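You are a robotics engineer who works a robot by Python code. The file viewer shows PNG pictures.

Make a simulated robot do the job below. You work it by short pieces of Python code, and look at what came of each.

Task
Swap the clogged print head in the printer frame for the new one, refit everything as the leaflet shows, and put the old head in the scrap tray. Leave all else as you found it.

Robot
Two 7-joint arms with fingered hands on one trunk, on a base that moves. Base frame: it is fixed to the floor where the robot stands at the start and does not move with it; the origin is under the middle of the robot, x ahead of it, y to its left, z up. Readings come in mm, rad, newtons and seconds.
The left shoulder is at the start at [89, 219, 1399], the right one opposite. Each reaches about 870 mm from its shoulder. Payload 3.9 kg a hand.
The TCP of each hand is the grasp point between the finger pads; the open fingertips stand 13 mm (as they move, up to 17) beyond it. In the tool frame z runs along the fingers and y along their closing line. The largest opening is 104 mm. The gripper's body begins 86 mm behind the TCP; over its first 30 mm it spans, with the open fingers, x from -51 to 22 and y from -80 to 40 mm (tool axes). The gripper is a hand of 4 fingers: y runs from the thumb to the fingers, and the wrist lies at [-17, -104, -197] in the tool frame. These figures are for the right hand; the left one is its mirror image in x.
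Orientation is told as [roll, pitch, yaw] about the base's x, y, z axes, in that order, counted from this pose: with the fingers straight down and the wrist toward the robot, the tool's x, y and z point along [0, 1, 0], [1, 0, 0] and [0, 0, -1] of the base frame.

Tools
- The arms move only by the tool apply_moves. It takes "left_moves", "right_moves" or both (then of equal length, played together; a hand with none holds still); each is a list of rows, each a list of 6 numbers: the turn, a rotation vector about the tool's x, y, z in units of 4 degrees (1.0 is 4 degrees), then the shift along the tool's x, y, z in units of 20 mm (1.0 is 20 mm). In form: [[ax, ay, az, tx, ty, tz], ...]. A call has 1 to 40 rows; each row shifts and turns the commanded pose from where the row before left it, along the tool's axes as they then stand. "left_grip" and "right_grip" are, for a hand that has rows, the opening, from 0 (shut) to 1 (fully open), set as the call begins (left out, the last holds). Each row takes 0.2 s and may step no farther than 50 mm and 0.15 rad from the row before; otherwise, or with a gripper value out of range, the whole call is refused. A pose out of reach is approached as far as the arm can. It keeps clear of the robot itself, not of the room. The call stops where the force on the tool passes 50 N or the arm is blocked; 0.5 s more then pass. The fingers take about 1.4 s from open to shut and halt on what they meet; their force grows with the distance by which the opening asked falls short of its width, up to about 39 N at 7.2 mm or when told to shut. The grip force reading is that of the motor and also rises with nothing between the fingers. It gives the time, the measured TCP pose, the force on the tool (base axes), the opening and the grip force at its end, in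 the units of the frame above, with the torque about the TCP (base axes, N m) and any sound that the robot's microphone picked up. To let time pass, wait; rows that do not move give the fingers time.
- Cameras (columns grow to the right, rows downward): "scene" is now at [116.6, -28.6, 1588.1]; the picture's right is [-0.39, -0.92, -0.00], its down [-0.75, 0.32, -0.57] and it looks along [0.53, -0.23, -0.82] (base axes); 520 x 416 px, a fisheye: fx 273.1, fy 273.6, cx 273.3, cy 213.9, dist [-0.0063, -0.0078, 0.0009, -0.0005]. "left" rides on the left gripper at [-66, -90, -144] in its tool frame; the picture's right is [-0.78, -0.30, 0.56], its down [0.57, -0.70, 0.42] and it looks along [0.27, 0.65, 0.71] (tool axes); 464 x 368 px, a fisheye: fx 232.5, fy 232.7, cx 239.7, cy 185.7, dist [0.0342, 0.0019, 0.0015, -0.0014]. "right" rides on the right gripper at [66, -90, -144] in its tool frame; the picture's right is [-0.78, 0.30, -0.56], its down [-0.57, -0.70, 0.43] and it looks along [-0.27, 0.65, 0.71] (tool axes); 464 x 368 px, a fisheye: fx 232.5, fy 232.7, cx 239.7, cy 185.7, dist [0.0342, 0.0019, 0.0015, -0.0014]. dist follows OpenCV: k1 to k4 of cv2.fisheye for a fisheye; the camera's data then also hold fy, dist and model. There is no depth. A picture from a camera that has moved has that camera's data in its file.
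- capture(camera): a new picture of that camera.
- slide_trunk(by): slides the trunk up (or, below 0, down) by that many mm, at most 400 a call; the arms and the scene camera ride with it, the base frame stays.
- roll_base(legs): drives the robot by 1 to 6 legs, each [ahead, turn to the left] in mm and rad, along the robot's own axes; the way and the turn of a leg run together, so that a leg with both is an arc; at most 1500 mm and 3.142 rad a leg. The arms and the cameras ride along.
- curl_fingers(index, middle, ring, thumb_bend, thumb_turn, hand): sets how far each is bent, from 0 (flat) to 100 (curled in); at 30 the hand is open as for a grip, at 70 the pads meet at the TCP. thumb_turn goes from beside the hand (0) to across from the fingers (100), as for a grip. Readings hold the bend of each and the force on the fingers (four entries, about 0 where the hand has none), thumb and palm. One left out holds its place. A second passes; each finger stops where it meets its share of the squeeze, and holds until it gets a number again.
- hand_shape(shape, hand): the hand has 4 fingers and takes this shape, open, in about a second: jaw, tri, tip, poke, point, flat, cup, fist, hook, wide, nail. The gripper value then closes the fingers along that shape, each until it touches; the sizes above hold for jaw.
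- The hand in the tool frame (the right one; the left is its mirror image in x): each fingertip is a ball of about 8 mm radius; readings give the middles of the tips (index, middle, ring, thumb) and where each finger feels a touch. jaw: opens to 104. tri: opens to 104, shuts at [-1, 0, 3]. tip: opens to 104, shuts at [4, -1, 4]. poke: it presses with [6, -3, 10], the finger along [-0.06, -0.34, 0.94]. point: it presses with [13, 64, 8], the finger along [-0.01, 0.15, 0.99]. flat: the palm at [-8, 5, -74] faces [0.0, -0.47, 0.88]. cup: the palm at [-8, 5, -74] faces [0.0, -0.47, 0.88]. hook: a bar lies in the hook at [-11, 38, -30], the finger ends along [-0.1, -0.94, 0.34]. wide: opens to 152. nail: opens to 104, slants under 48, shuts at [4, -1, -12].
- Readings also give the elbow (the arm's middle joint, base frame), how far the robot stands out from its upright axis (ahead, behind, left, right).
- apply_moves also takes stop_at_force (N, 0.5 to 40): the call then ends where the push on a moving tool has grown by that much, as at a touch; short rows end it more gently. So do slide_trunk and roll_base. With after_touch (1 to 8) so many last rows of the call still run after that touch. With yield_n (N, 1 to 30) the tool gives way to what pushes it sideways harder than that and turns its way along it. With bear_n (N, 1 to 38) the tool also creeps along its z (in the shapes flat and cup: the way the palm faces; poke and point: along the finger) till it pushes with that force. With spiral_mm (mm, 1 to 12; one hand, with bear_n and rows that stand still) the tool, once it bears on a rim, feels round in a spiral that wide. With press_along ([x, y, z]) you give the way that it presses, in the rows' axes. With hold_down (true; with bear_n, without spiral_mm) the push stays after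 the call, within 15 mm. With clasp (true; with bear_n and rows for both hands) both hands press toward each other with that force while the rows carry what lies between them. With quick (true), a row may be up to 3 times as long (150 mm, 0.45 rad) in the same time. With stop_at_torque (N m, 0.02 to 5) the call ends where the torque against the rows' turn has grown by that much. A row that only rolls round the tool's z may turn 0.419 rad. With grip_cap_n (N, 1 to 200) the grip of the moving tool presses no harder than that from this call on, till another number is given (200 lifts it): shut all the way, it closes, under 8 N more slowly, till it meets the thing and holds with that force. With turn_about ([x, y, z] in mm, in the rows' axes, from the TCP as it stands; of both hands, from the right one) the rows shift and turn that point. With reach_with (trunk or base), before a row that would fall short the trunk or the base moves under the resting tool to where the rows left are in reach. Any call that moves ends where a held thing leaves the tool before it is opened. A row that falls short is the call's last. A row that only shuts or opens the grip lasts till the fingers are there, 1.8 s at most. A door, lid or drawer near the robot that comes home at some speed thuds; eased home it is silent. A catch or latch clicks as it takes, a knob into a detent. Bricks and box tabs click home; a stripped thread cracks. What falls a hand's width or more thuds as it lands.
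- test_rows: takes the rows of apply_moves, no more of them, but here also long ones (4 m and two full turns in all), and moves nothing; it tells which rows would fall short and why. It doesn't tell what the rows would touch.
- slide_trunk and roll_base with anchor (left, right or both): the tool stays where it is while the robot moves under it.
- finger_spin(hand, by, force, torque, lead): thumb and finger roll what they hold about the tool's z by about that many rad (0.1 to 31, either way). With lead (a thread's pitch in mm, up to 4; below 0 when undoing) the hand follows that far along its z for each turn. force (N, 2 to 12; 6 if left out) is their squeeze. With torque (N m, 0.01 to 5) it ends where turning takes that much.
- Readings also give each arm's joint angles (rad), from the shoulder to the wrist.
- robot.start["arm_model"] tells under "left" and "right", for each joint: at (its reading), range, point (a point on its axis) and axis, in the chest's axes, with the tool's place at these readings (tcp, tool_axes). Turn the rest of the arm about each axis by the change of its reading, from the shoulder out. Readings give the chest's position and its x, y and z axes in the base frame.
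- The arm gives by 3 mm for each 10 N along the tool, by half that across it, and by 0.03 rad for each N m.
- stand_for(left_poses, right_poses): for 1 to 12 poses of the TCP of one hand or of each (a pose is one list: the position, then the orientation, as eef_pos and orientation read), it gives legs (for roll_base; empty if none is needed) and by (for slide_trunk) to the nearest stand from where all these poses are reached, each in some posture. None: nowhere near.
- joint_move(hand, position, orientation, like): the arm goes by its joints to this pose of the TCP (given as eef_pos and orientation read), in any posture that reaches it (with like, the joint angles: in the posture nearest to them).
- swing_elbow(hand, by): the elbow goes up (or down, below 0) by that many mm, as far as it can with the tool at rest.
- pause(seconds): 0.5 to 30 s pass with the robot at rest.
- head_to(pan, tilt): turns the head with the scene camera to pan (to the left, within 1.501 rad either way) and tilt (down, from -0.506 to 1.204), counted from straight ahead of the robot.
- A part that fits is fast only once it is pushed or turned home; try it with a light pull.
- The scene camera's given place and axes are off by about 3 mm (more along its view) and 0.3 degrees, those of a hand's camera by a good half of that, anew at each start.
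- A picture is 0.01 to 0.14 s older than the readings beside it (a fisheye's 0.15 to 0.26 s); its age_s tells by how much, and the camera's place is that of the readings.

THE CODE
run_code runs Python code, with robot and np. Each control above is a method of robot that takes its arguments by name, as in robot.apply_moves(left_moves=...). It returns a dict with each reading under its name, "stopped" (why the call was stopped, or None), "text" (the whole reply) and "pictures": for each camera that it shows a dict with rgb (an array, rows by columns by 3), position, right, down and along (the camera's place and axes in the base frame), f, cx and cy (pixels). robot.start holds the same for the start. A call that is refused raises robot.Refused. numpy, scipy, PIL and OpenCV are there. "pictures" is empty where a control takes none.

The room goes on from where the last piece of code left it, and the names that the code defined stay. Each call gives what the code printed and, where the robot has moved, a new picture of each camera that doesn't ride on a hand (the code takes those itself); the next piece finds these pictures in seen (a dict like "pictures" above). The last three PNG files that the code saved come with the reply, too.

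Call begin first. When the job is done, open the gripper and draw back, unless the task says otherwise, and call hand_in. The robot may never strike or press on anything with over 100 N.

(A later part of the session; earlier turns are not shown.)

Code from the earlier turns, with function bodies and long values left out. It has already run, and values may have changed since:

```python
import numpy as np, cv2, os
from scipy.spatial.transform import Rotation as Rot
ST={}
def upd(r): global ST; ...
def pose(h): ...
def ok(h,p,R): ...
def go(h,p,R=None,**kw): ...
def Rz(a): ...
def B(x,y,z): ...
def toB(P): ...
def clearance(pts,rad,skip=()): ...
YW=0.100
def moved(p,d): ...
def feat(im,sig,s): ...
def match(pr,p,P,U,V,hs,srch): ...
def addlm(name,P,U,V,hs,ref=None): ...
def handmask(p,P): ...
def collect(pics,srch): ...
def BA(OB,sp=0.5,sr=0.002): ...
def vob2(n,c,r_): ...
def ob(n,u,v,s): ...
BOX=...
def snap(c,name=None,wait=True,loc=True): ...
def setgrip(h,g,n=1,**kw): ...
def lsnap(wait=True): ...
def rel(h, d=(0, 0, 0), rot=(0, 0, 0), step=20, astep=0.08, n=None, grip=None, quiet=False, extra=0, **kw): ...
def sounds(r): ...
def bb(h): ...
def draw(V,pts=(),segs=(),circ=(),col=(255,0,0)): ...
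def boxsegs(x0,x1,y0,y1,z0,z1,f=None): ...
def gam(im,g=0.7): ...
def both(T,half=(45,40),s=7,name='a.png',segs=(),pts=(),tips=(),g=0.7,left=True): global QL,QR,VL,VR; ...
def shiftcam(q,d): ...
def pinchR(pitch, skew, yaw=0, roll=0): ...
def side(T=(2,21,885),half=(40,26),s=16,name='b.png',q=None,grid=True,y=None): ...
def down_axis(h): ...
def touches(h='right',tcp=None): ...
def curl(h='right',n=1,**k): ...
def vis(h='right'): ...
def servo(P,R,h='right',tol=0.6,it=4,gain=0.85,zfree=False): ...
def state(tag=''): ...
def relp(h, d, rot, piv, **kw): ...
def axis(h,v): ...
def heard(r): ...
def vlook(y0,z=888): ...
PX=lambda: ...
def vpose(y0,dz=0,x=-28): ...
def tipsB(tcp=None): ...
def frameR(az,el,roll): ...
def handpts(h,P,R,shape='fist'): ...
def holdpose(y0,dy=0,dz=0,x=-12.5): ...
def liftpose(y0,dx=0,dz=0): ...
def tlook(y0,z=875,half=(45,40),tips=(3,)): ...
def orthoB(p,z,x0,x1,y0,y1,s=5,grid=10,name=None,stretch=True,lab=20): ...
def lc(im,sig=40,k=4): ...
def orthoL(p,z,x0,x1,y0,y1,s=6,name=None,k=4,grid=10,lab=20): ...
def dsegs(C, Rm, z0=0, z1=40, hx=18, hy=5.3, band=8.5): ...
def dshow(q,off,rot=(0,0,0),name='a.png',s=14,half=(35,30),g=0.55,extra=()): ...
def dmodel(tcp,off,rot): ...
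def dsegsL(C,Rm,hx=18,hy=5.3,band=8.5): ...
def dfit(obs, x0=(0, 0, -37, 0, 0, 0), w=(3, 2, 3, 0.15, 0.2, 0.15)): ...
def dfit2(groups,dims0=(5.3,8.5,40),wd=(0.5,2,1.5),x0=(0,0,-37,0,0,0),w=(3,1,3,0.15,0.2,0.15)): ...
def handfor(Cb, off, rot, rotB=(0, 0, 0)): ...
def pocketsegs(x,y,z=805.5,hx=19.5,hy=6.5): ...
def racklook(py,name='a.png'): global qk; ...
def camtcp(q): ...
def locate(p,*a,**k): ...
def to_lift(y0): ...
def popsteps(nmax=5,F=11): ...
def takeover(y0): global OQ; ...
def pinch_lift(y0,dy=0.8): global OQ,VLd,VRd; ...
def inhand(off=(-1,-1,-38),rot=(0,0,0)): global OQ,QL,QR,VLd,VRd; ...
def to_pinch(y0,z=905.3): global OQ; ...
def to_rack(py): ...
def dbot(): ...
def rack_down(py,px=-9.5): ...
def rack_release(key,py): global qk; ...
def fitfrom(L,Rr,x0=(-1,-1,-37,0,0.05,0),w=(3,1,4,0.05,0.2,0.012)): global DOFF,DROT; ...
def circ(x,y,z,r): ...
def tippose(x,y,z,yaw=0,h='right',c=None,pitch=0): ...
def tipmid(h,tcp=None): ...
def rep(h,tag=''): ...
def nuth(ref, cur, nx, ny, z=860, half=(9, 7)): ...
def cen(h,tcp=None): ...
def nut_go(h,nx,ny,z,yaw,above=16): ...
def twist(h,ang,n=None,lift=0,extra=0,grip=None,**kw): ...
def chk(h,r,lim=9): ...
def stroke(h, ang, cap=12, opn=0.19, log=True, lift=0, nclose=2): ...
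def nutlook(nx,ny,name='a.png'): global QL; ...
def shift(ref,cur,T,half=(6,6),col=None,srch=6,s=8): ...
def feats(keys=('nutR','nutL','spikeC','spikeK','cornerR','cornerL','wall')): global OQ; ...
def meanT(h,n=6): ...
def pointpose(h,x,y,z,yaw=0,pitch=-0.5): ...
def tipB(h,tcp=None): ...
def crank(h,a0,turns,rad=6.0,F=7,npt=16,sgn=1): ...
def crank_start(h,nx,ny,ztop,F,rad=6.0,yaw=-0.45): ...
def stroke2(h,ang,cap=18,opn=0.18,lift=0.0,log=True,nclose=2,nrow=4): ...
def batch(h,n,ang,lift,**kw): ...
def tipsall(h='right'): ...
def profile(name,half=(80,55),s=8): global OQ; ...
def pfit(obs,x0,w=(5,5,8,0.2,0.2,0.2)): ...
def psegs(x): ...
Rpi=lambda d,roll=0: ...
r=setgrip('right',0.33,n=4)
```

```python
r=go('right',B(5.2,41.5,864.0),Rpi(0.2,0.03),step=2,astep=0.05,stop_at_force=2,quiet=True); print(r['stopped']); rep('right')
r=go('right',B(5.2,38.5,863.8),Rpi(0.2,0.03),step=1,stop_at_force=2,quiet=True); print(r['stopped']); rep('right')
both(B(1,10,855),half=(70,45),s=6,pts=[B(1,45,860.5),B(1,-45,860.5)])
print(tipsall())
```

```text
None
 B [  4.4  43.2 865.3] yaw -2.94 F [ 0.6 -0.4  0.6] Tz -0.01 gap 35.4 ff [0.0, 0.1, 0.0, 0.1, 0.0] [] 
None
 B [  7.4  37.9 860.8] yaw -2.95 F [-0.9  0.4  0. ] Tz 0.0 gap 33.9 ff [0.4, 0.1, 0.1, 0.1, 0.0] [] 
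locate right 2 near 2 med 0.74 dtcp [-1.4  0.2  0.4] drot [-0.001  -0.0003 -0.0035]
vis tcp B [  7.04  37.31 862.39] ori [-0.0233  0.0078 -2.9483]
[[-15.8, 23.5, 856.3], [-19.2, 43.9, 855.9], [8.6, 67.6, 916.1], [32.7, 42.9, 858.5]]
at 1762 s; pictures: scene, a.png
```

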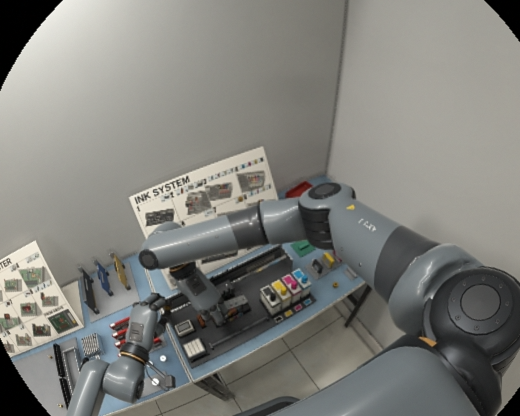

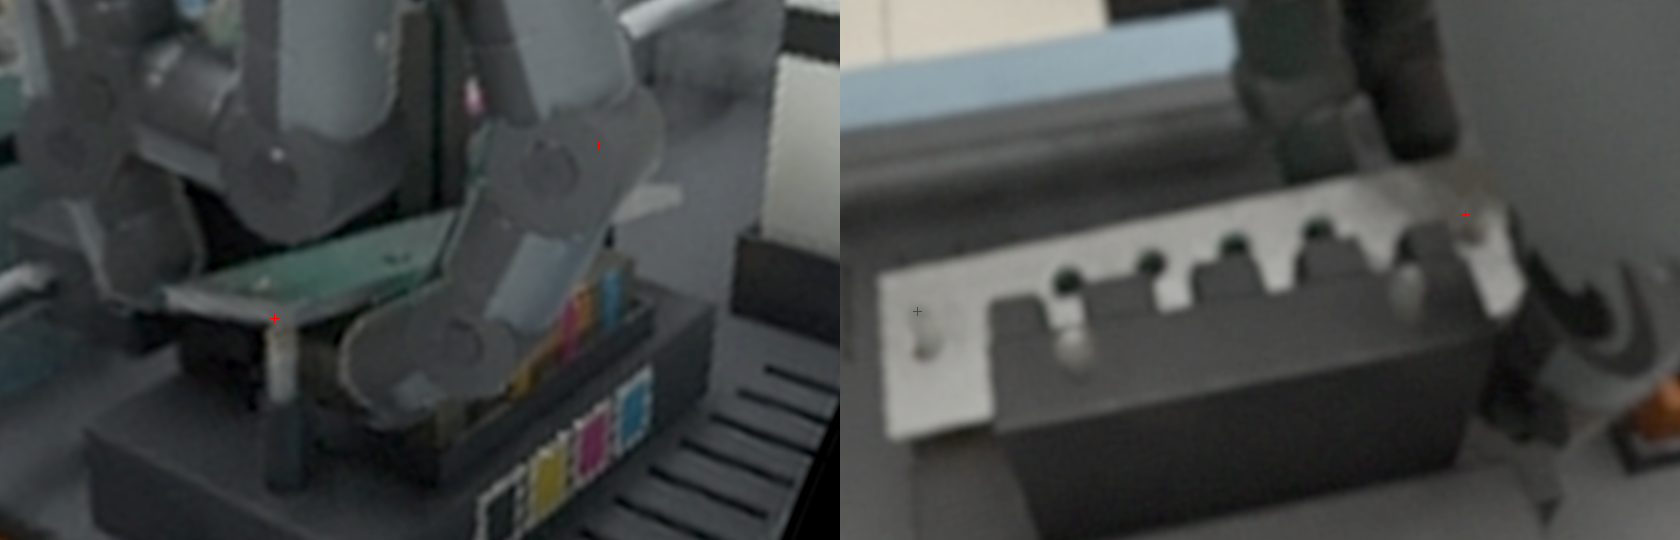

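```python
print(toB(pose('right')[0]).round(1), ST['right_joints'] if 'right_joints' in ST else [k for k in ST if k.startswith('right')])
r=rel('right',(-1.5,0.3,1.5),n=2,extra=2,quiet=True); rep('right'); print(tipsall())
both(B(1,10,855),half=(70,45),s=6,pts=[B(1,45,860.5),B(1,-45,860.5)])
```

```text
[  7.4  37.9 860.7] ['right_eef_pos', 'right_orientation', 'right_force', 'right_wrist_torque', 'right_finger_gap', 'right_gripper_force', 'right_shape', 'right_bend', 'right_finger forces', 'right_fingertips', 'right_joint angles', 'right_elbow', "right joints allow a turn about the tool's z of", 'right_mean force', 'right_touch']
 B [  5.7  37.4 863. ] yaw -2.95 F [0.8 0.1 0.2] Tz 0.02 gap 35.2 ff [0.1, 0.0, 0.0, 0.1, 0.0] [] 
[[-17.5, 22.9, 858.6], [-21.0, 43.4, 858.2], [6.8, 67.0, 918.4], [31.0, 42.3, 860.8]]
locate right 2 near 2 med 0.7 dtcp [-1.   0.6 -0.3] drot [ 0.     -0.0003 -0.0031]
vis tcp B [  4.21  37.48 863.79] ori [-0.0243  0.0091 -2.9471]
at 1764 s; pictures: scene, a.png
```

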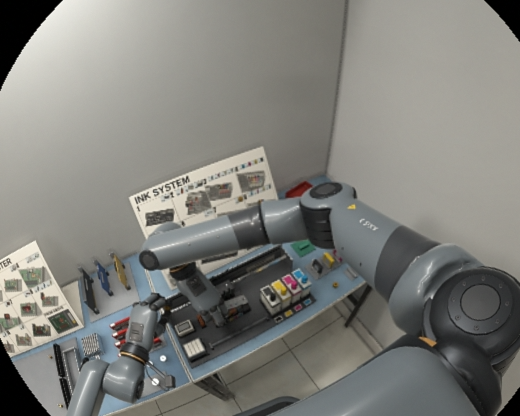

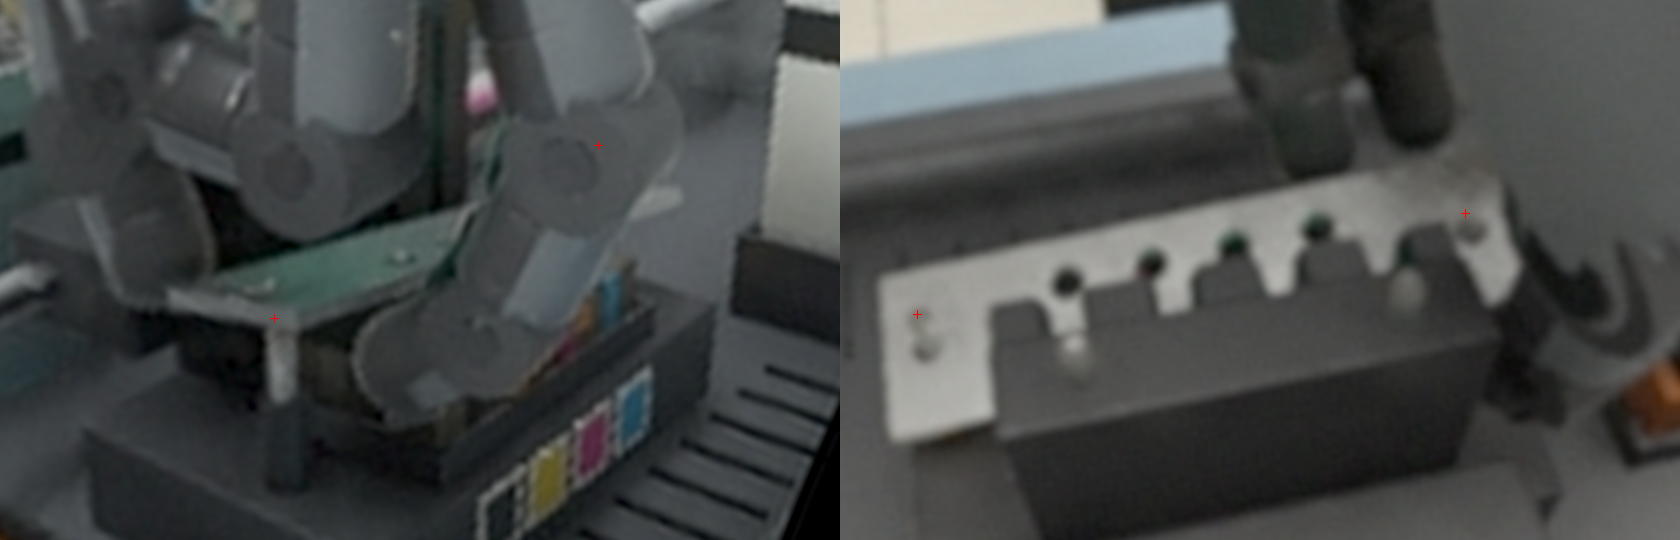

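```python
obs=[(VL,{'BL':(168,291),'FL':(282,306),'hL':(258,285),'sK':(402,257),'FR':(681,187)}),
     (VR,{'FR':(41,273),'BR':(50,440),'hR':(87,345),'sC':(227,283),'sM':(312,264),'sY':(394,245),'sK':(478,228),'hL':(630,229),'BL':(658,305)})]
xp=pfit(obs,[3,0,856,0.14,0.15,-0.05])
xl=pfit(obs[:1],[3,0,856,0.14,0.15,-0.05])
def ppt(x,v): return toB(B(*x[:3])+Rz(YW)@Rot.from_rotvec(x[3:]).as_matrix()@np.array(v,float)).round(1)
for x in (xp,xl): print([ppt(x,v).tolist() for v in [(-14.2,25,-1),(-14.2,44,-1),(14.2,42,-1),(0,45,-2),(0,-45,-2)]])
```

```text
plate [  3.03  -1.79 856.38] [ 0.153  0.265 -0.049] res [-0.7  0.4  1.2 -0.6  0.2  0.6 -1.1  0.5  0.6  0.5 -0.5 -0.1  0.2 -0.5 -0.2 -0.2 -0.7 -0.3 -1.1  0.  -1.   0.3 -1.1  0.2 -1.1  0.4  5.1  0. ]
plate [  5.89  -5.44 854.91] [ 0.136  0.239 -0.07 ] res [-0.2 -0.2  0.8 -0.3  0.2  0.3 -1.4  0.2  0.6 -0.1]
[[-9.2, 23.4, 862.8], [-7.9, 42.2, 865.5], [19.3, 39.4, 857.7], [5.6, 42.9, 861.0], [-0.5, -45.9, 848.0]]
[[-6.0, 20.2, 860.5], [-4.4, 38.9, 862.9], [23.0, 35.5, 855.8], [9.2, 39.3, 858.6], [1.6, -49.6, 847.3]]
at 1764 s; pictures: none, as the robot has not moved
```

```python
P,R=pose('right');R2=Rot.from_rotvec(Rz(YW)@np.array([0.04,0.18,0])).as_matrix()@R
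print(clearance(*handpts('right',P,R)),clearance(*handpts('right',P,R2)))
print(ST['right_joint angles'], ok('right',P,R2))
print([ (j['range']) for j in robot.start['arm_model']['right']['joints']] if 'joints' in robot.start['arm_model']['right'] else robot.start['arm_model']['right'])
```

```text
('carr', -12) ('carr', -12)
[1.145, 0.408, -1.424, 1.382, 1.751, -1.684, -2.262] True
{'at': [-0.38467, 1.88007, -0.56531, 1.97519, -0.28623, -0.16685, 2.03313], 'range': [[-1.15192, 2.96706], [-0.40143, 2.56563], [-2.56563, 2.56563], [0.03491, 2.51327], [-2.86234, 2.86234], [-2.00713, 2.00713], [-3.00197, 3.00197]], 'point': [[69.8, -153.3, 0.1], [62.1, -222.4, 1.5], [62.4, -305.1, 27.9], [80.4, -505.2, 66.3], [145.5, -517.9, -25.2], [313.1, -455.8, -185.1], [346.2, -455.8, -229.0]], 'axis': [[0.0, -0.9553, 0.2957], [-0.927, 0.1109, 0.3583], [0.0035, -0.9527, 0.3039], [0.8133, 0.1795, 0.5534], [0.5335, 0.1493, -0.8325], [0.7147, 0.4467, 0.5382], [0.6012, 0.0007, -0.7991]], 'slides': [False, False, False, False, False, False, False], 'tcp': [417.4, -438.9, -381.7], 'tool_axes': [[-0.001, 1.0, 0.0001], [1.0, 0.001, -0.0007], [-0.0007, 0.0001, -1.0]]}
at 1764 s; pictures: scene
```

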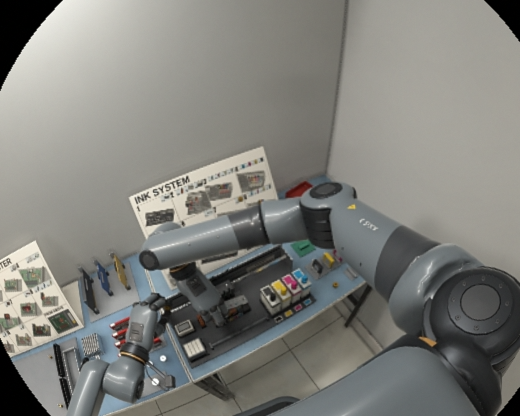

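```python
sk=tuple(BOX.keys()); print(clearance(*handpts('right',P,R),skip=sk),clearance(*handpts('right',P,R2),skip=sk))
if clearance(*handpts('right',P,R2),skip=sk)[1]>10:
    r=rel('right',(-1.0,0.6,1.2),rot=(0.04,0.18,0),n=10,extra=2,quiet=True,stop_at_force=2); print(r['stopped']); rep('right'); print(tipsall())
    both(B(1,10,855),half=(70,45),s=6,pts=[B(1,45,860.5),B(1,-45,860.5)])
```

```text
('leaf', 118) ('leaf', 79)
None
 B [  4.3  39.  865.3] yaw -2.94 F [0.1 0.5 0.2] Tz 0.01 gap 35.6 ff [0.0, 0.1, 0.0, 0.1, 0.1] [] 
[[-19.4, 24.7, 864.3], [-22.8, 45.1, 865.6], [15.4, 65.9, 921.0], [28.9, 44.2, 858.9]]
locate right 2 near 2 med 0.8 dtcp [-0.8 -0.1  0.3] drot [-0.0008 -0.0001 -0.0023]
vis tcp B [  3.24  39.12 864.57] ori [-0.1046 -0.1593 -2.9379]
at 1767 s; pictures: scene, a.png
```

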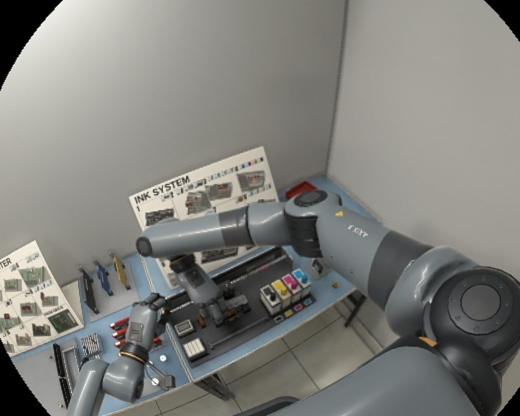

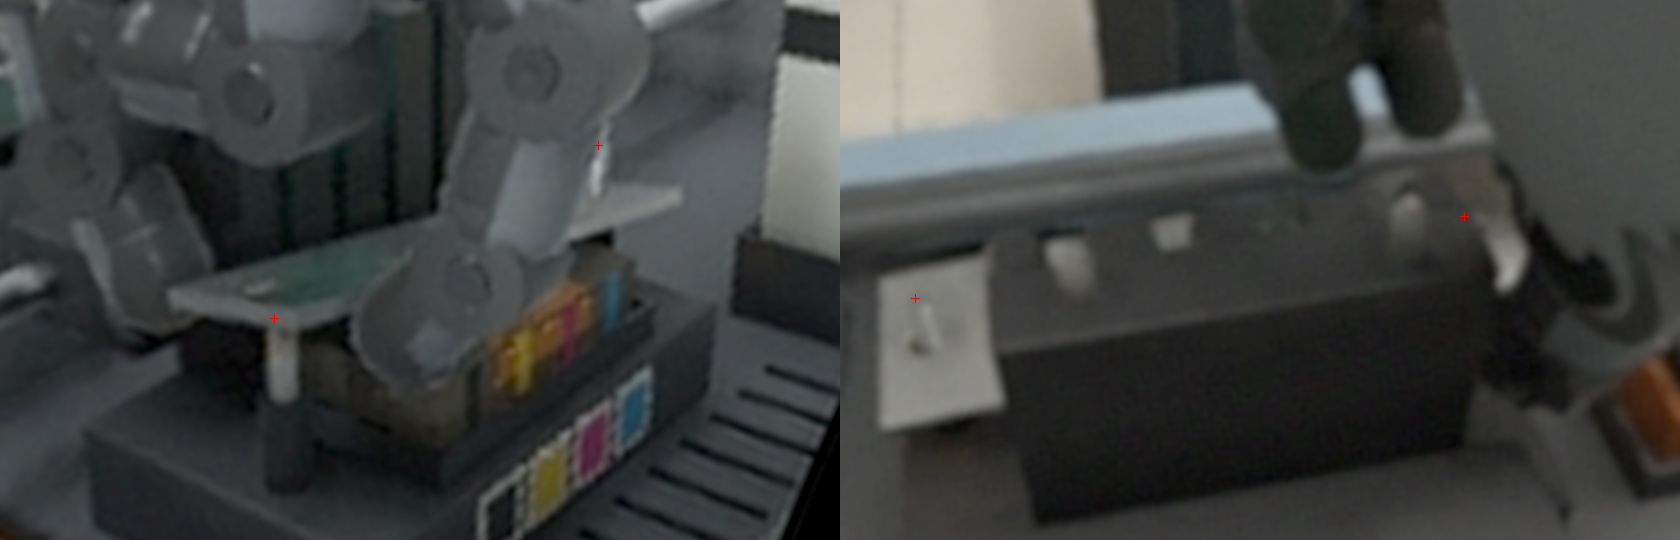

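```python
r=rel('right',(1.6,-0.3,-1.0),n=2,extra=2,quiet=True); rep('right'); print(tipsall())
r=setgrip('right',0.0,n=8,grip_cap_n=7); rep('right'); print(r['stopped'],tipsall(),touches())
both(B(1,10,855),half=(70,45),s=6,pts=[B(1,45,860.5),B(1,-45,860.5)])
```

```text
B [  6.2  38.5 863.4] yaw -2.94 F [-0.3 -0.8  0.3] Tz 0.04 gap 35.6 ff [0.0, 0.0, 0.1, 0.0, 0.1] [] 
[[-17.5, 24.1, 862.4], [-20.9, 44.5, 863.7], [17.2, 65.4, 919.1], [30.7, 43.8, 857.0]]
 B [  6.2  38.4 863.6] yaw -2.94 F [-0.8 -0.   0.7] Tz 0.0 gap 23.5 ff [2.8, 4.1, 0.1, 0.0, 6.2] [] 
None [[-13.9, 25.8, 861.8], [-12.2, 47.3, 863.2], [17.5, 64.9, 928.7], [26.9, 43.5, 857.0]] [[-7.0, 26.4, 861.1], [-7.2, 45.9, 862.4], None, [21.7, 43.1, 857.5]]
locate: too few 1
vis tcp B [  6.3   37.59 862.89] ori [-0.1049 -0.1583 -2.937 ]
at 1770 s; pictures: scene, a.png
```

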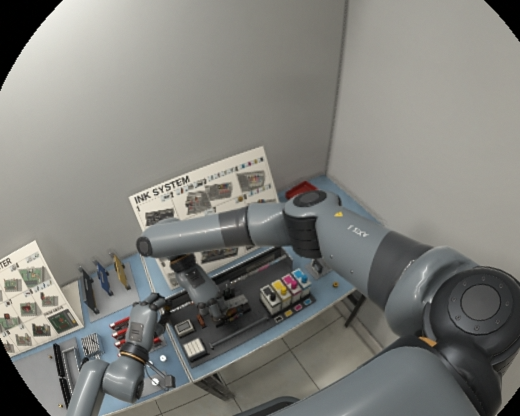

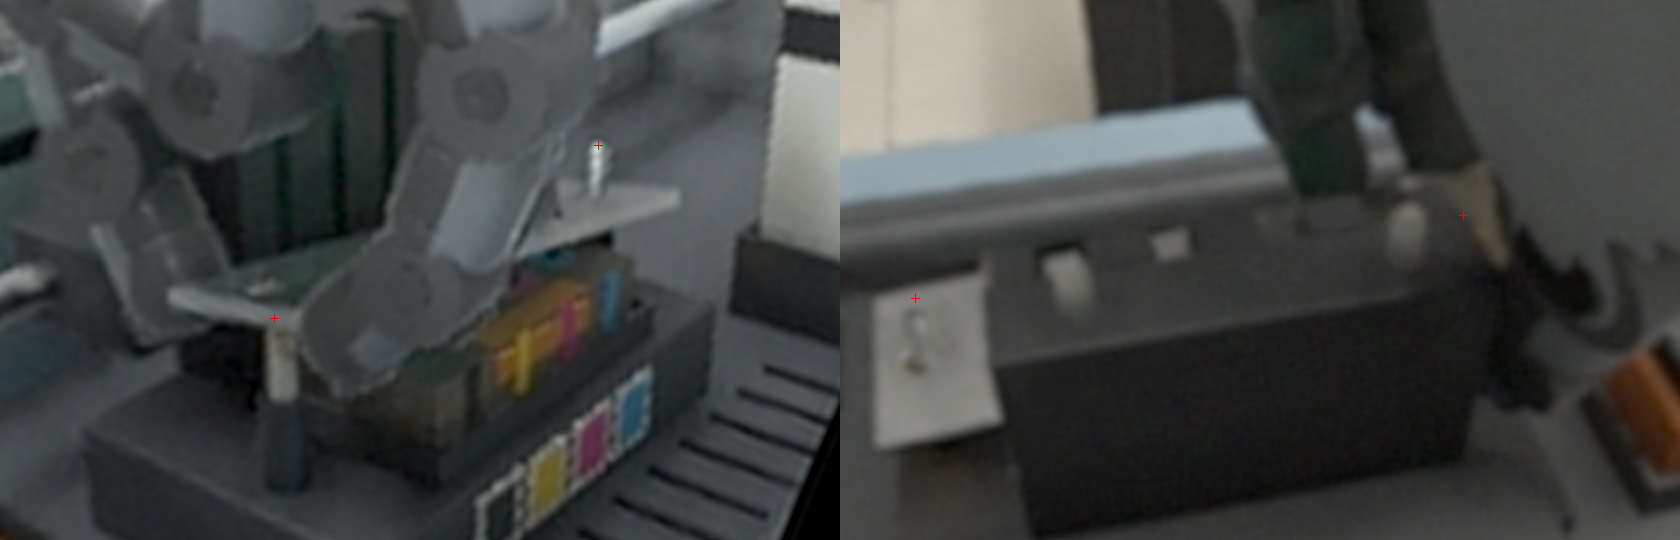

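```python
r=setgrip('right',0.0,n=3,grip_cap_n=13); rep('right'); print(touches())
r=rel('right',(-0.5,0,4),rot=(-0.02,-0.1,0),n=6,extra=1,quiet=True,stop_at_force=3); print(r['stopped']); rep('right'); print(touches())
both(B(1,10,858),half=(70,45),s=6,pts=[B(1,45,860.5),B(1,-45,860.5)])
```

```text
B [  6.   38.4 863.5] yaw -2.94 F [-0.8 -0.1  0.9] Tz -0.04 gap 22.2 ff [5.9, 7.2, 0.1, 0.1, 12.2] [] 
[[-7.1, 26.0, 861.0], [-6.5, 46.0, 862.5], None, [21.2, 42.8, 857.9]]
None
 B [  5.6  38.  866.5] yaw -2.94 F [-1.4 -0.3 -0.3] Tz -0.08 gap 20.4 ff [7.0, 7.1, 0.0, 0.1, 12.7] [] 
[[-8.4, 24.8, 862.4], [-7.6, 45.6, 863.4], None, [21.3, 42.9, 863.0]]
locate: too few 1
vis tcp B [  5.74  37.39 865.43] ori [-0.0647 -0.0652 -2.9387]
at 1773 s; pictures: scene, a.png
```

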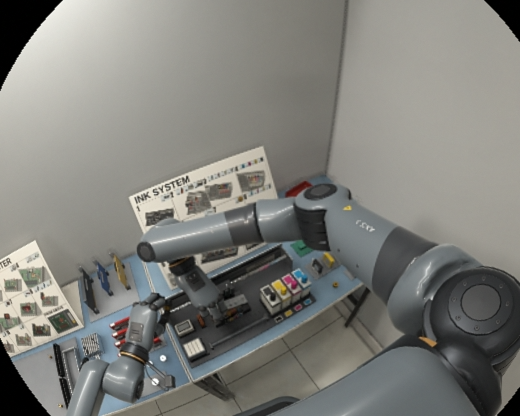

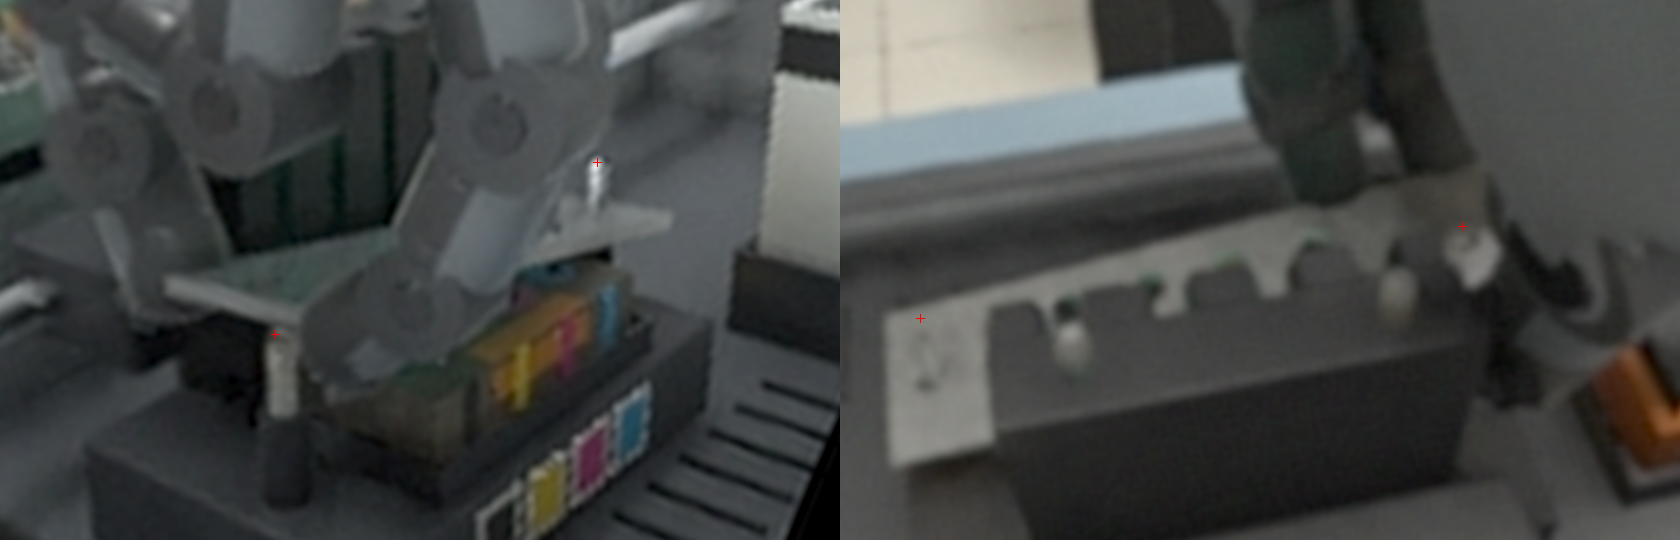

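```python
def FT(h='right'):
    return Rz(-YW)@np.array(ST[h+'_force'],float), Rz(-YW)@np.array(ST[h+'_wrist_torque'],float)
for i in range(3):
    F,T=FT()
    dx=np.clip(0.8*F[0],-1.2,1.2) if abs(F[0])>0.7 else 0
    r=rel('right',(dx,0,1.5),rot=(-0.035,-0.02,0),n=2,extra=3,quiet=True); rep('right'); print(FT()[1].round(3),touches())
    if r['stopped']: print(r['stopped']);break
both(B(1,10,858),half=(70,45),s=6,pts=[B(1,45,860.5),B(1,-45,860.5)])
```

```text
B [  2.7  37.8 869.9] yaw -2.94 F [-1.1  0.3 -1.3] Tz -0.07 gap 11.9 ff [5.6, 0.6, 0.0, 0.0, 5.5] [] 
[-0.013 -0.029 -0.07 ] [[-12.5, 23.8, 888.0], [-0.3, 44.8, 861.1], None, [12.4, 37.4, 882.4]]
 B [  2.3  37.7 870.4] yaw -2.95 F [-1.6 -0.  -4.6] Tz -0.11 gap 9.1 ff [8.5, 0.0, 0.0, 0.0, 8.1] [] 
[ 0.036 -0.044 -0.11 ] [[-13.8, 23.0, 889.0], None, None, [11.0, 39.5, 881.9]]
 B [  2.6  37.8 869. ] yaw -2.95 F [-1.3 -1.  -5.9] Tz -0.07 gap 7.2 ff [8.6, 0.1, 0.0, 0.0, 7.8] [] 
[ 0.074 -0.068 -0.07 ] [[-13.8, 23.9, 887.0], None, None, [10.3, 39.9, 879.6]]
locate right 2 near 2 med 0.68 dtcp [-0.9 -0.6  0.6] drot [-0.0012 -0.0001 -0.0027]
vis tcp B [  1.11  38.36 870.36] ori [ 0.043  -0.0249 -2.9498]
at 1778 s; pictures: scene, a.png
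```

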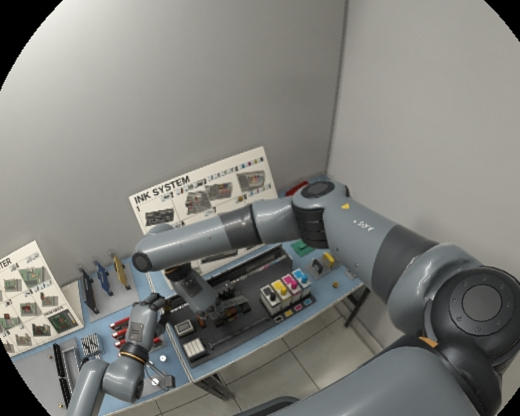

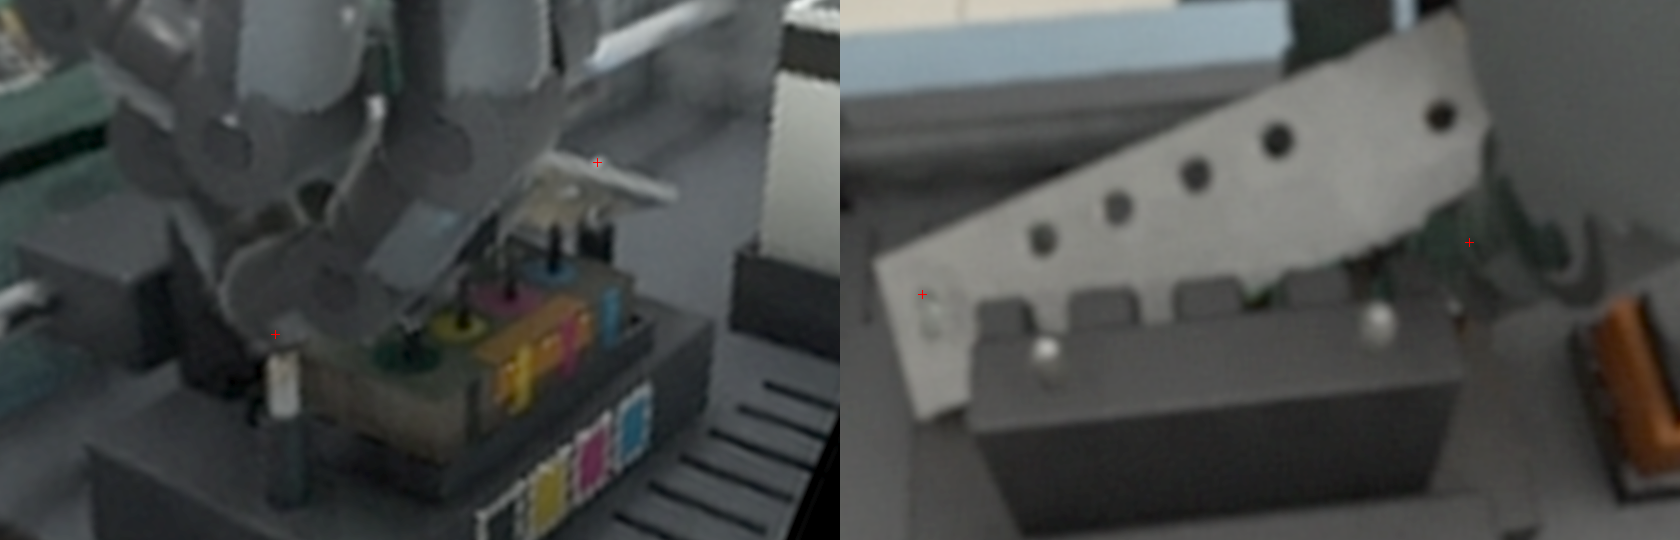

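```python
r=setgrip('right',0.11,n=4,grip_cap_n=3); rep('right'); print(r['stopped'],touches(),tipsall())
both(B(1,10,865),half=(70,45),s=6,pts=[B(1,45,860.5),B(1,-45,860.5)])
```

```text
B [  2.2  38.8 869. ] yaw -2.96 F [0.7 0.4 0.9] Tz 0.01 gap 11.6 ff [0.8, 1.3, 0.0, 0.0, 0.6] [] 
None [[-13.9, 24.0, 885.3], [1.4, 45.6, 860.1], None, [11.9, 41.4, 880.9]] [[-9.7, 27.7, 867.2], [-2.7, 49.6, 867.9], [1.4, 71.7, 930.7], [12.8, 41.2, 866.5]]
locate right 2 near 2 med 0.75 dtcp [-1.2  0.2  0.2] drot [-0.0006 -0.0002 -0.0031]
vis tcp B [  2.02  39.05 869.38] ori [ 0.0413 -0.0186 -2.9585]
at 1781 s; pictures: scene, a.png
```

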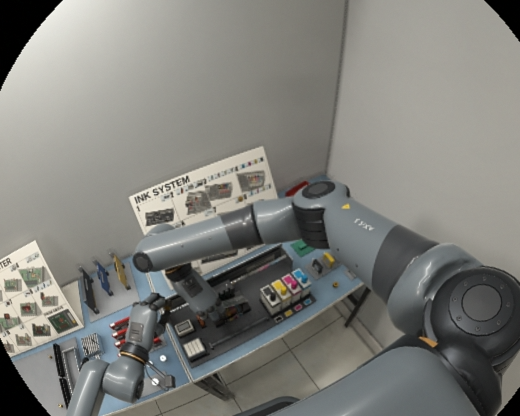

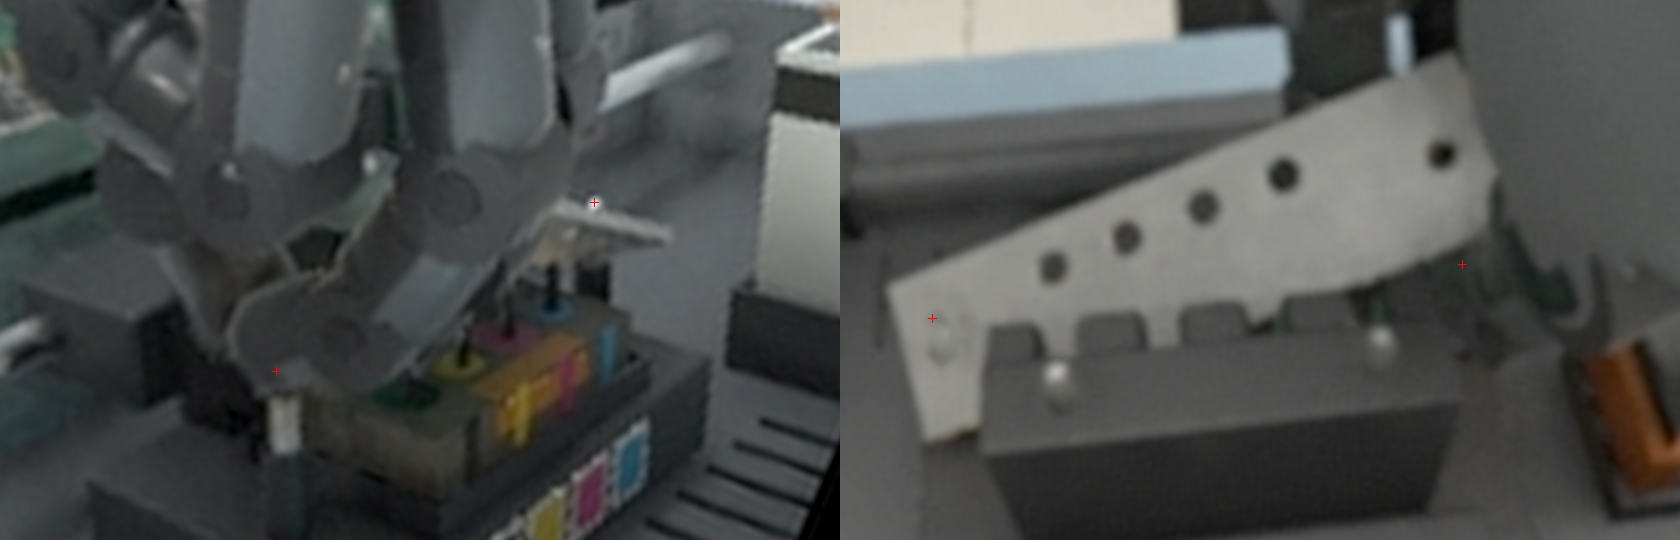

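```python
for g in (0.145,0.18,0.215):
    r=setgrip('right',g,n=4); rep('right'); print(r['stopped'],touches(),heard(r))
both(B(1,10,865),half=(70,45),s=6,pts=[B(1,45,860.5),B(1,-45,860.5)])
```

```text
B [  2.2  38.6 868.6] yaw -2.96 F [-0.8  0.1 -0.9] Tz -0.01 gap 13.6 ff [0.3, 0.0, 0.1, 0.0, 0.3] [] 
None [[-13.9, 23.9, 885.4], [1.0, 44.8, 859.5], None, [10.4, 41.4, 880.4]] []
 B [  2.2  38.7 868.7] yaw -2.96 F [-1.   0.3  0.1] Tz 0.02 gap 18.1 ff [0.2, 0.1, 0.1, 0.0, 0.2] [] 
None [[-13.8, 24.0, 885.5], [1.0, 44.9, 859.6], None, [10.4, 41.5, 880.5]] []
 B [  2.2  38.6 868.7] yaw -2.96 F [-0.4  0.7 -0.9] Tz 0.01 gap 22.9 ff [0.3, 0.0, 0.1, 0.0, 0.1] [] 
None [[-13.9, 23.9, 885.5], [1.0, 44.8, 859.6], None, [10.4, 41.4, 880.5]] []
locate right 2 near 2 med 0.75 dtcp [-1.2  0.1  0.3] drot [-0.0006 -0.0002 -0.0031]
vis tcp B [  1.96  38.94 869.11] ori [ 0.0416 -0.019  -2.9581]
at 1785 s; pictures: scene, a.png
```

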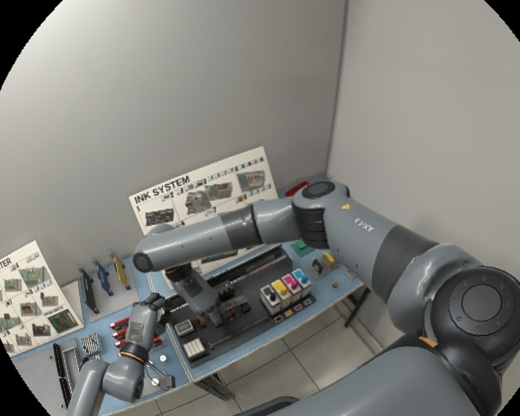

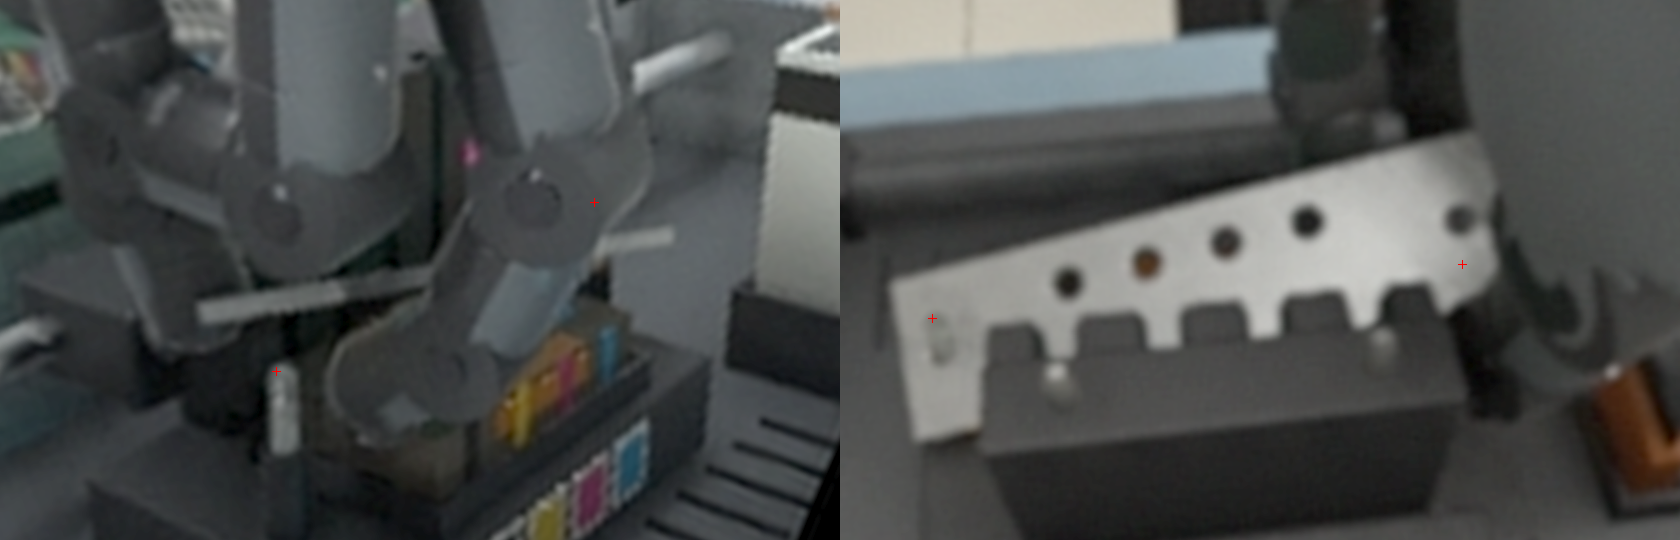

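```python
obs=[(VL,{'BL':(198,302),'FL':(343,281),'FR':(673,228)}),
     (VR,{'FR':(52,280),'BR':(76,440),'sC':(228,283),'sM':(306,264),'sY':(386,243),'sK':(466,222),'hL':(621,219),'FL':(636,130)})]
xp=pfit(obs,[2,-2,861,0.2,0.4,0.0],w=(5,5,8,.4,.4,.2))
print([ppt(xp,v).tolist() for v in [(-14.2,25,-1),(-14.2,44,-1),(14.2,42,-1),(0,45,-2),(0,-45,-2)]],tipsall())
```

```text
plate [  0.88  -1.73 862.55] [0.234 0.359 0.065] res [-1.2  0.3 -1.2  0.5 -0.5  0.2  0.2  0.2  0.  -0.1 -0.2 -0.  -0.3 -0.3 -0.5 -0.2 -0.4 -0.3 -1.2 -0.4 -0.5 -0.8]
[[-13.3, 21.3, 872.4], [-13.7, 39.7, 876.9], [12.9, 40.7, 866.8], [-0.8, 42.4, 871.4], [1.1, -45.0, 850.0]] [[-17.3, 25.5, 865.0], [-18.1, 45.8, 865.0], [4.3, 71.5, 921.6], [22.7, 42.8, 865.9]]
at 1785 s; pictures: none, as the robot has not moved
```

```python
r=rel('right',(1.5,0,-4),rot=(0.05,0,0),n=4,extra=2,quiet=True); rep('right'); print(r['stopped'],tipsall())
r=setgrip('right',0.25,n=4); rep('right'); print(r['stopped'],heard(r))
both(B(1,10,860),half=(70,45),s=6,pts=[B(1,45,860.5),B(1,-45,860.5)])
```

```text
B [  3.7  37.2 867.2] yaw -2.95 F [-0.7  0.5  0.3] Tz -0.02 gap 23.8 ff [1.0, 0.1, 0.0, 0.1, 1.0] [] 
None [[-17.4, 23.9, 863.8], [-16.0, 44.2, 863.4], [5.7, 68.9, 924.3], [19.9, 41.2, 864.9]]
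 B [  4.   37.1 866.9] yaw -2.95 F [-0.5 -0.8 -0.4] Tz 0.03 gap 26.9 ff [0.2, 0.0, 0.1, 0.0, 0.1] [] 
None []
locate right 2 near 2 med 0.82 dtcp [-0.5 -0.5  0.3] drot [-0.0006 -0.0001 -0.0019]
vis tcp B [  2.5   37.82 868.72] ori [ 0.0041 -0.0218 -2.9479]
at 1788 s; pictures: scene, a.png
```

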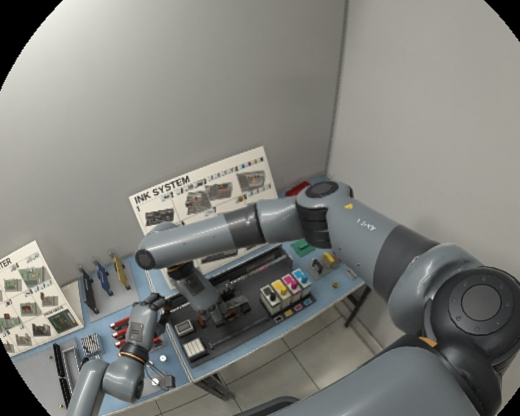

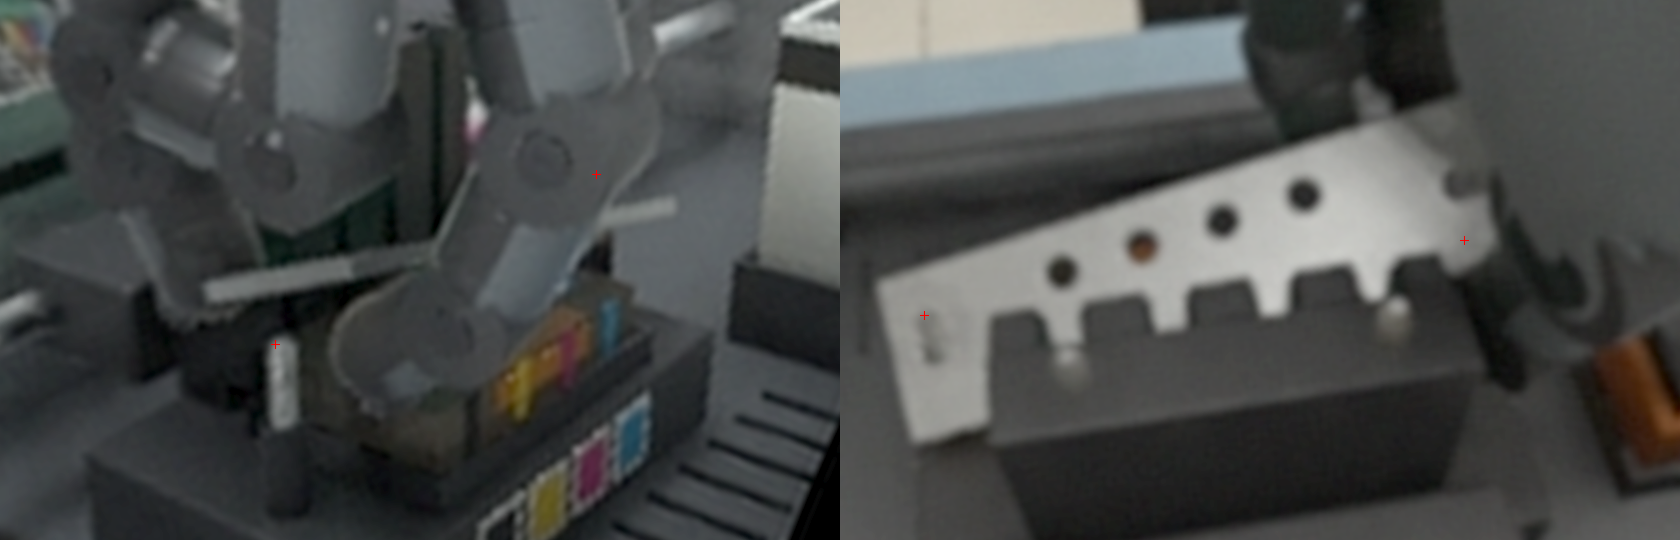

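```python
r=rel('right',(0,0.5,-3.5),n=4,extra=2,quiet=True); rep('right'); print(r['stopped'],tipsall())
r=setgrip('right',0.285,n=4); rep('right'); print(r['stopped'],heard(r))
both(B(1,10,860),half=(70,45),s=6,pts=[B(1,45,860.5),B(1,-45,860.5)])
```

```text
B [  4.1  37.2 863.4] yaw -2.95 F [-0.   0.6 -0.3] Tz -0.01 gap 26.8 ff [0.4, 0.0, 0.0, 0.0, 0.3] [] 
None [[-17.6, 23.8, 860.0], [-17.1, 44.0, 859.9], [6.1, 68.9, 920.5], [21.8, 40.8, 862.1]]
 B [  3.8  37.5 863.3] yaw -2.95 F [ 0.3 -0.   0.1] Tz 0.0 gap 30.2 ff [0.0, 0.0, 0.0, 0.1, 0.0] [] 
None []
locate: too few 1
vis tcp B [  4.55  38.48 863.65] ori [ 0.0039 -0.0198 -2.9447]
at 1791 s; pictures: scene, a.png
```

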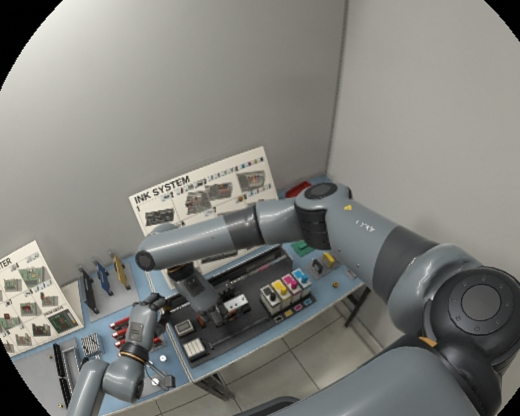

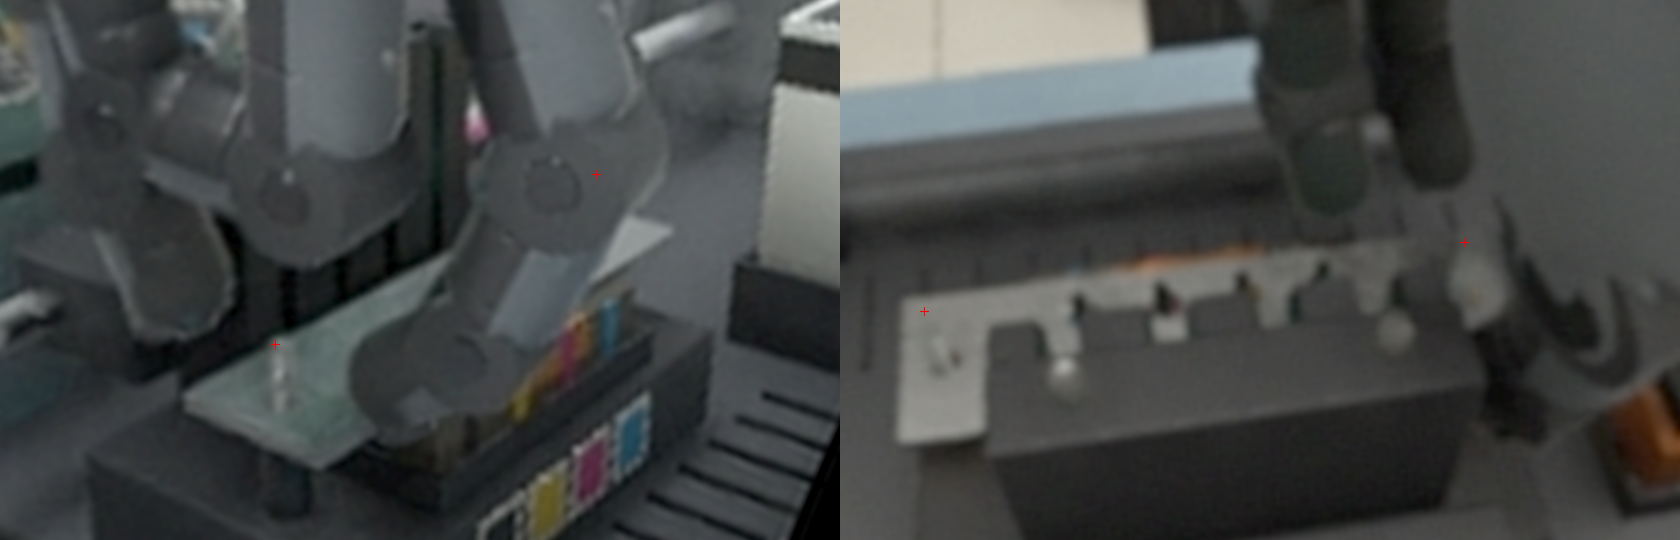

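```python
r=rel('right',(0,4,0),n=2,quiet=True,stop_at_force=3)
r=rel('right',(0,4,55),step=15,quiet=True,stop_at_force=4); rep('right')
r=go('right',B(0,55,930),Rpi(0),quiet=True,stop_at_force=4); rep('right')
r=upd(robot.hand_shape(shape='nail',hand='right')); print(r['text'][:1500])
```

```text
B [  2.1  46.5 920.4] yaw -2.95 F [-0.3 -0.5  0.7] Tz 0.0 gap 30.3 ff [0.0, 0.0, 0.0, 0.1, 0.0] [] 
 B [  1.4  55.5 929.1] yaw -3.14 F [-0.   0.7  0.2] Tz -0.01 gap 30.3 ff [0.0, 0.0, 0.1, 0.0, 0.0] [] 
time_s: 1796.7
left_eef_pos: [565.9, 80.5, 917.2]
left_orientation: [-0.133, -0.79, -0.428]
left_force: [-0.1, -0.8, 0.4]
left_wrist_torque: [-0.01, -0.01, 0.02]
left_finger_gap: 4.8
left_gripper_force: 8.4
left_shape: tri
left_bend: [69.0, 69.0, 100.0, 68.0, 100.0]
left_finger forces: [5.3, 4.5, 0.0, 0.0, 7.4, 0.1]
left_fingertips: [[-7.6, 9.7, 3.6], [11.4, 8.6, 5.0], [30.3, -4.0, -63.8], [0.6, -12.0, 2.6]]
left_touch: [[-4.4, 7.0, 4.4], [6.9, 6.2, 4.0], -, [0.3, -6.2, 3.2]]
left_joint angles: [-0.243, 0.754, -0.428, 1.998, -2.878, -0.023, -2.761]
left_elbow: [128.6, 412.8, 1072.6]
right_eef_pos: [539.6, -8.3, 929.0]
right_orientation: [-0.003, -0.001, -3.041]
right_force: [0.1, -0.1, 0.4]
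right_wrist_torque: [-0.01, -0.05, -0.01]
right_finger_gap: 98.8
right_gripper_force: 0.0
right_shape: nail
right_bend: [32.0, 91.0, 95.0, 34.0, 98.0]
right_finger forces: [0.0, 0.0, 0.1, 0.0, 0.0, 0.0]
right_fingertips: [[11.5, 56.5, 2.7], [-11.8, -3.5, -43.6], [-30.6, -7.2, -53.3], [-0.1, -59.4, 1.8]]
right_joint angles: [1.199, 0.485, -1.321, 1.508, 1.874, -1.7, -1.998]
right_elbow: [463.5, -274.2, 1219.1]
trunk travel left (down, up): [-742.0, 198.0]
robot x, y, heading: [97.6, 1.5, -0.003]
stands out: [596.0, 235.0, 491.0, 335.0]
chest position: [101.4, 0.0, 1290.5]
chest axes: [[1.0, 0.0001, -0.0001], [-0.0001, 1.0, -0.0001], [0.0001, 0.0001, 1.0]]
head pan, tilt: [-0.45, 0.801]
at 1797 s; pictures: scene
```

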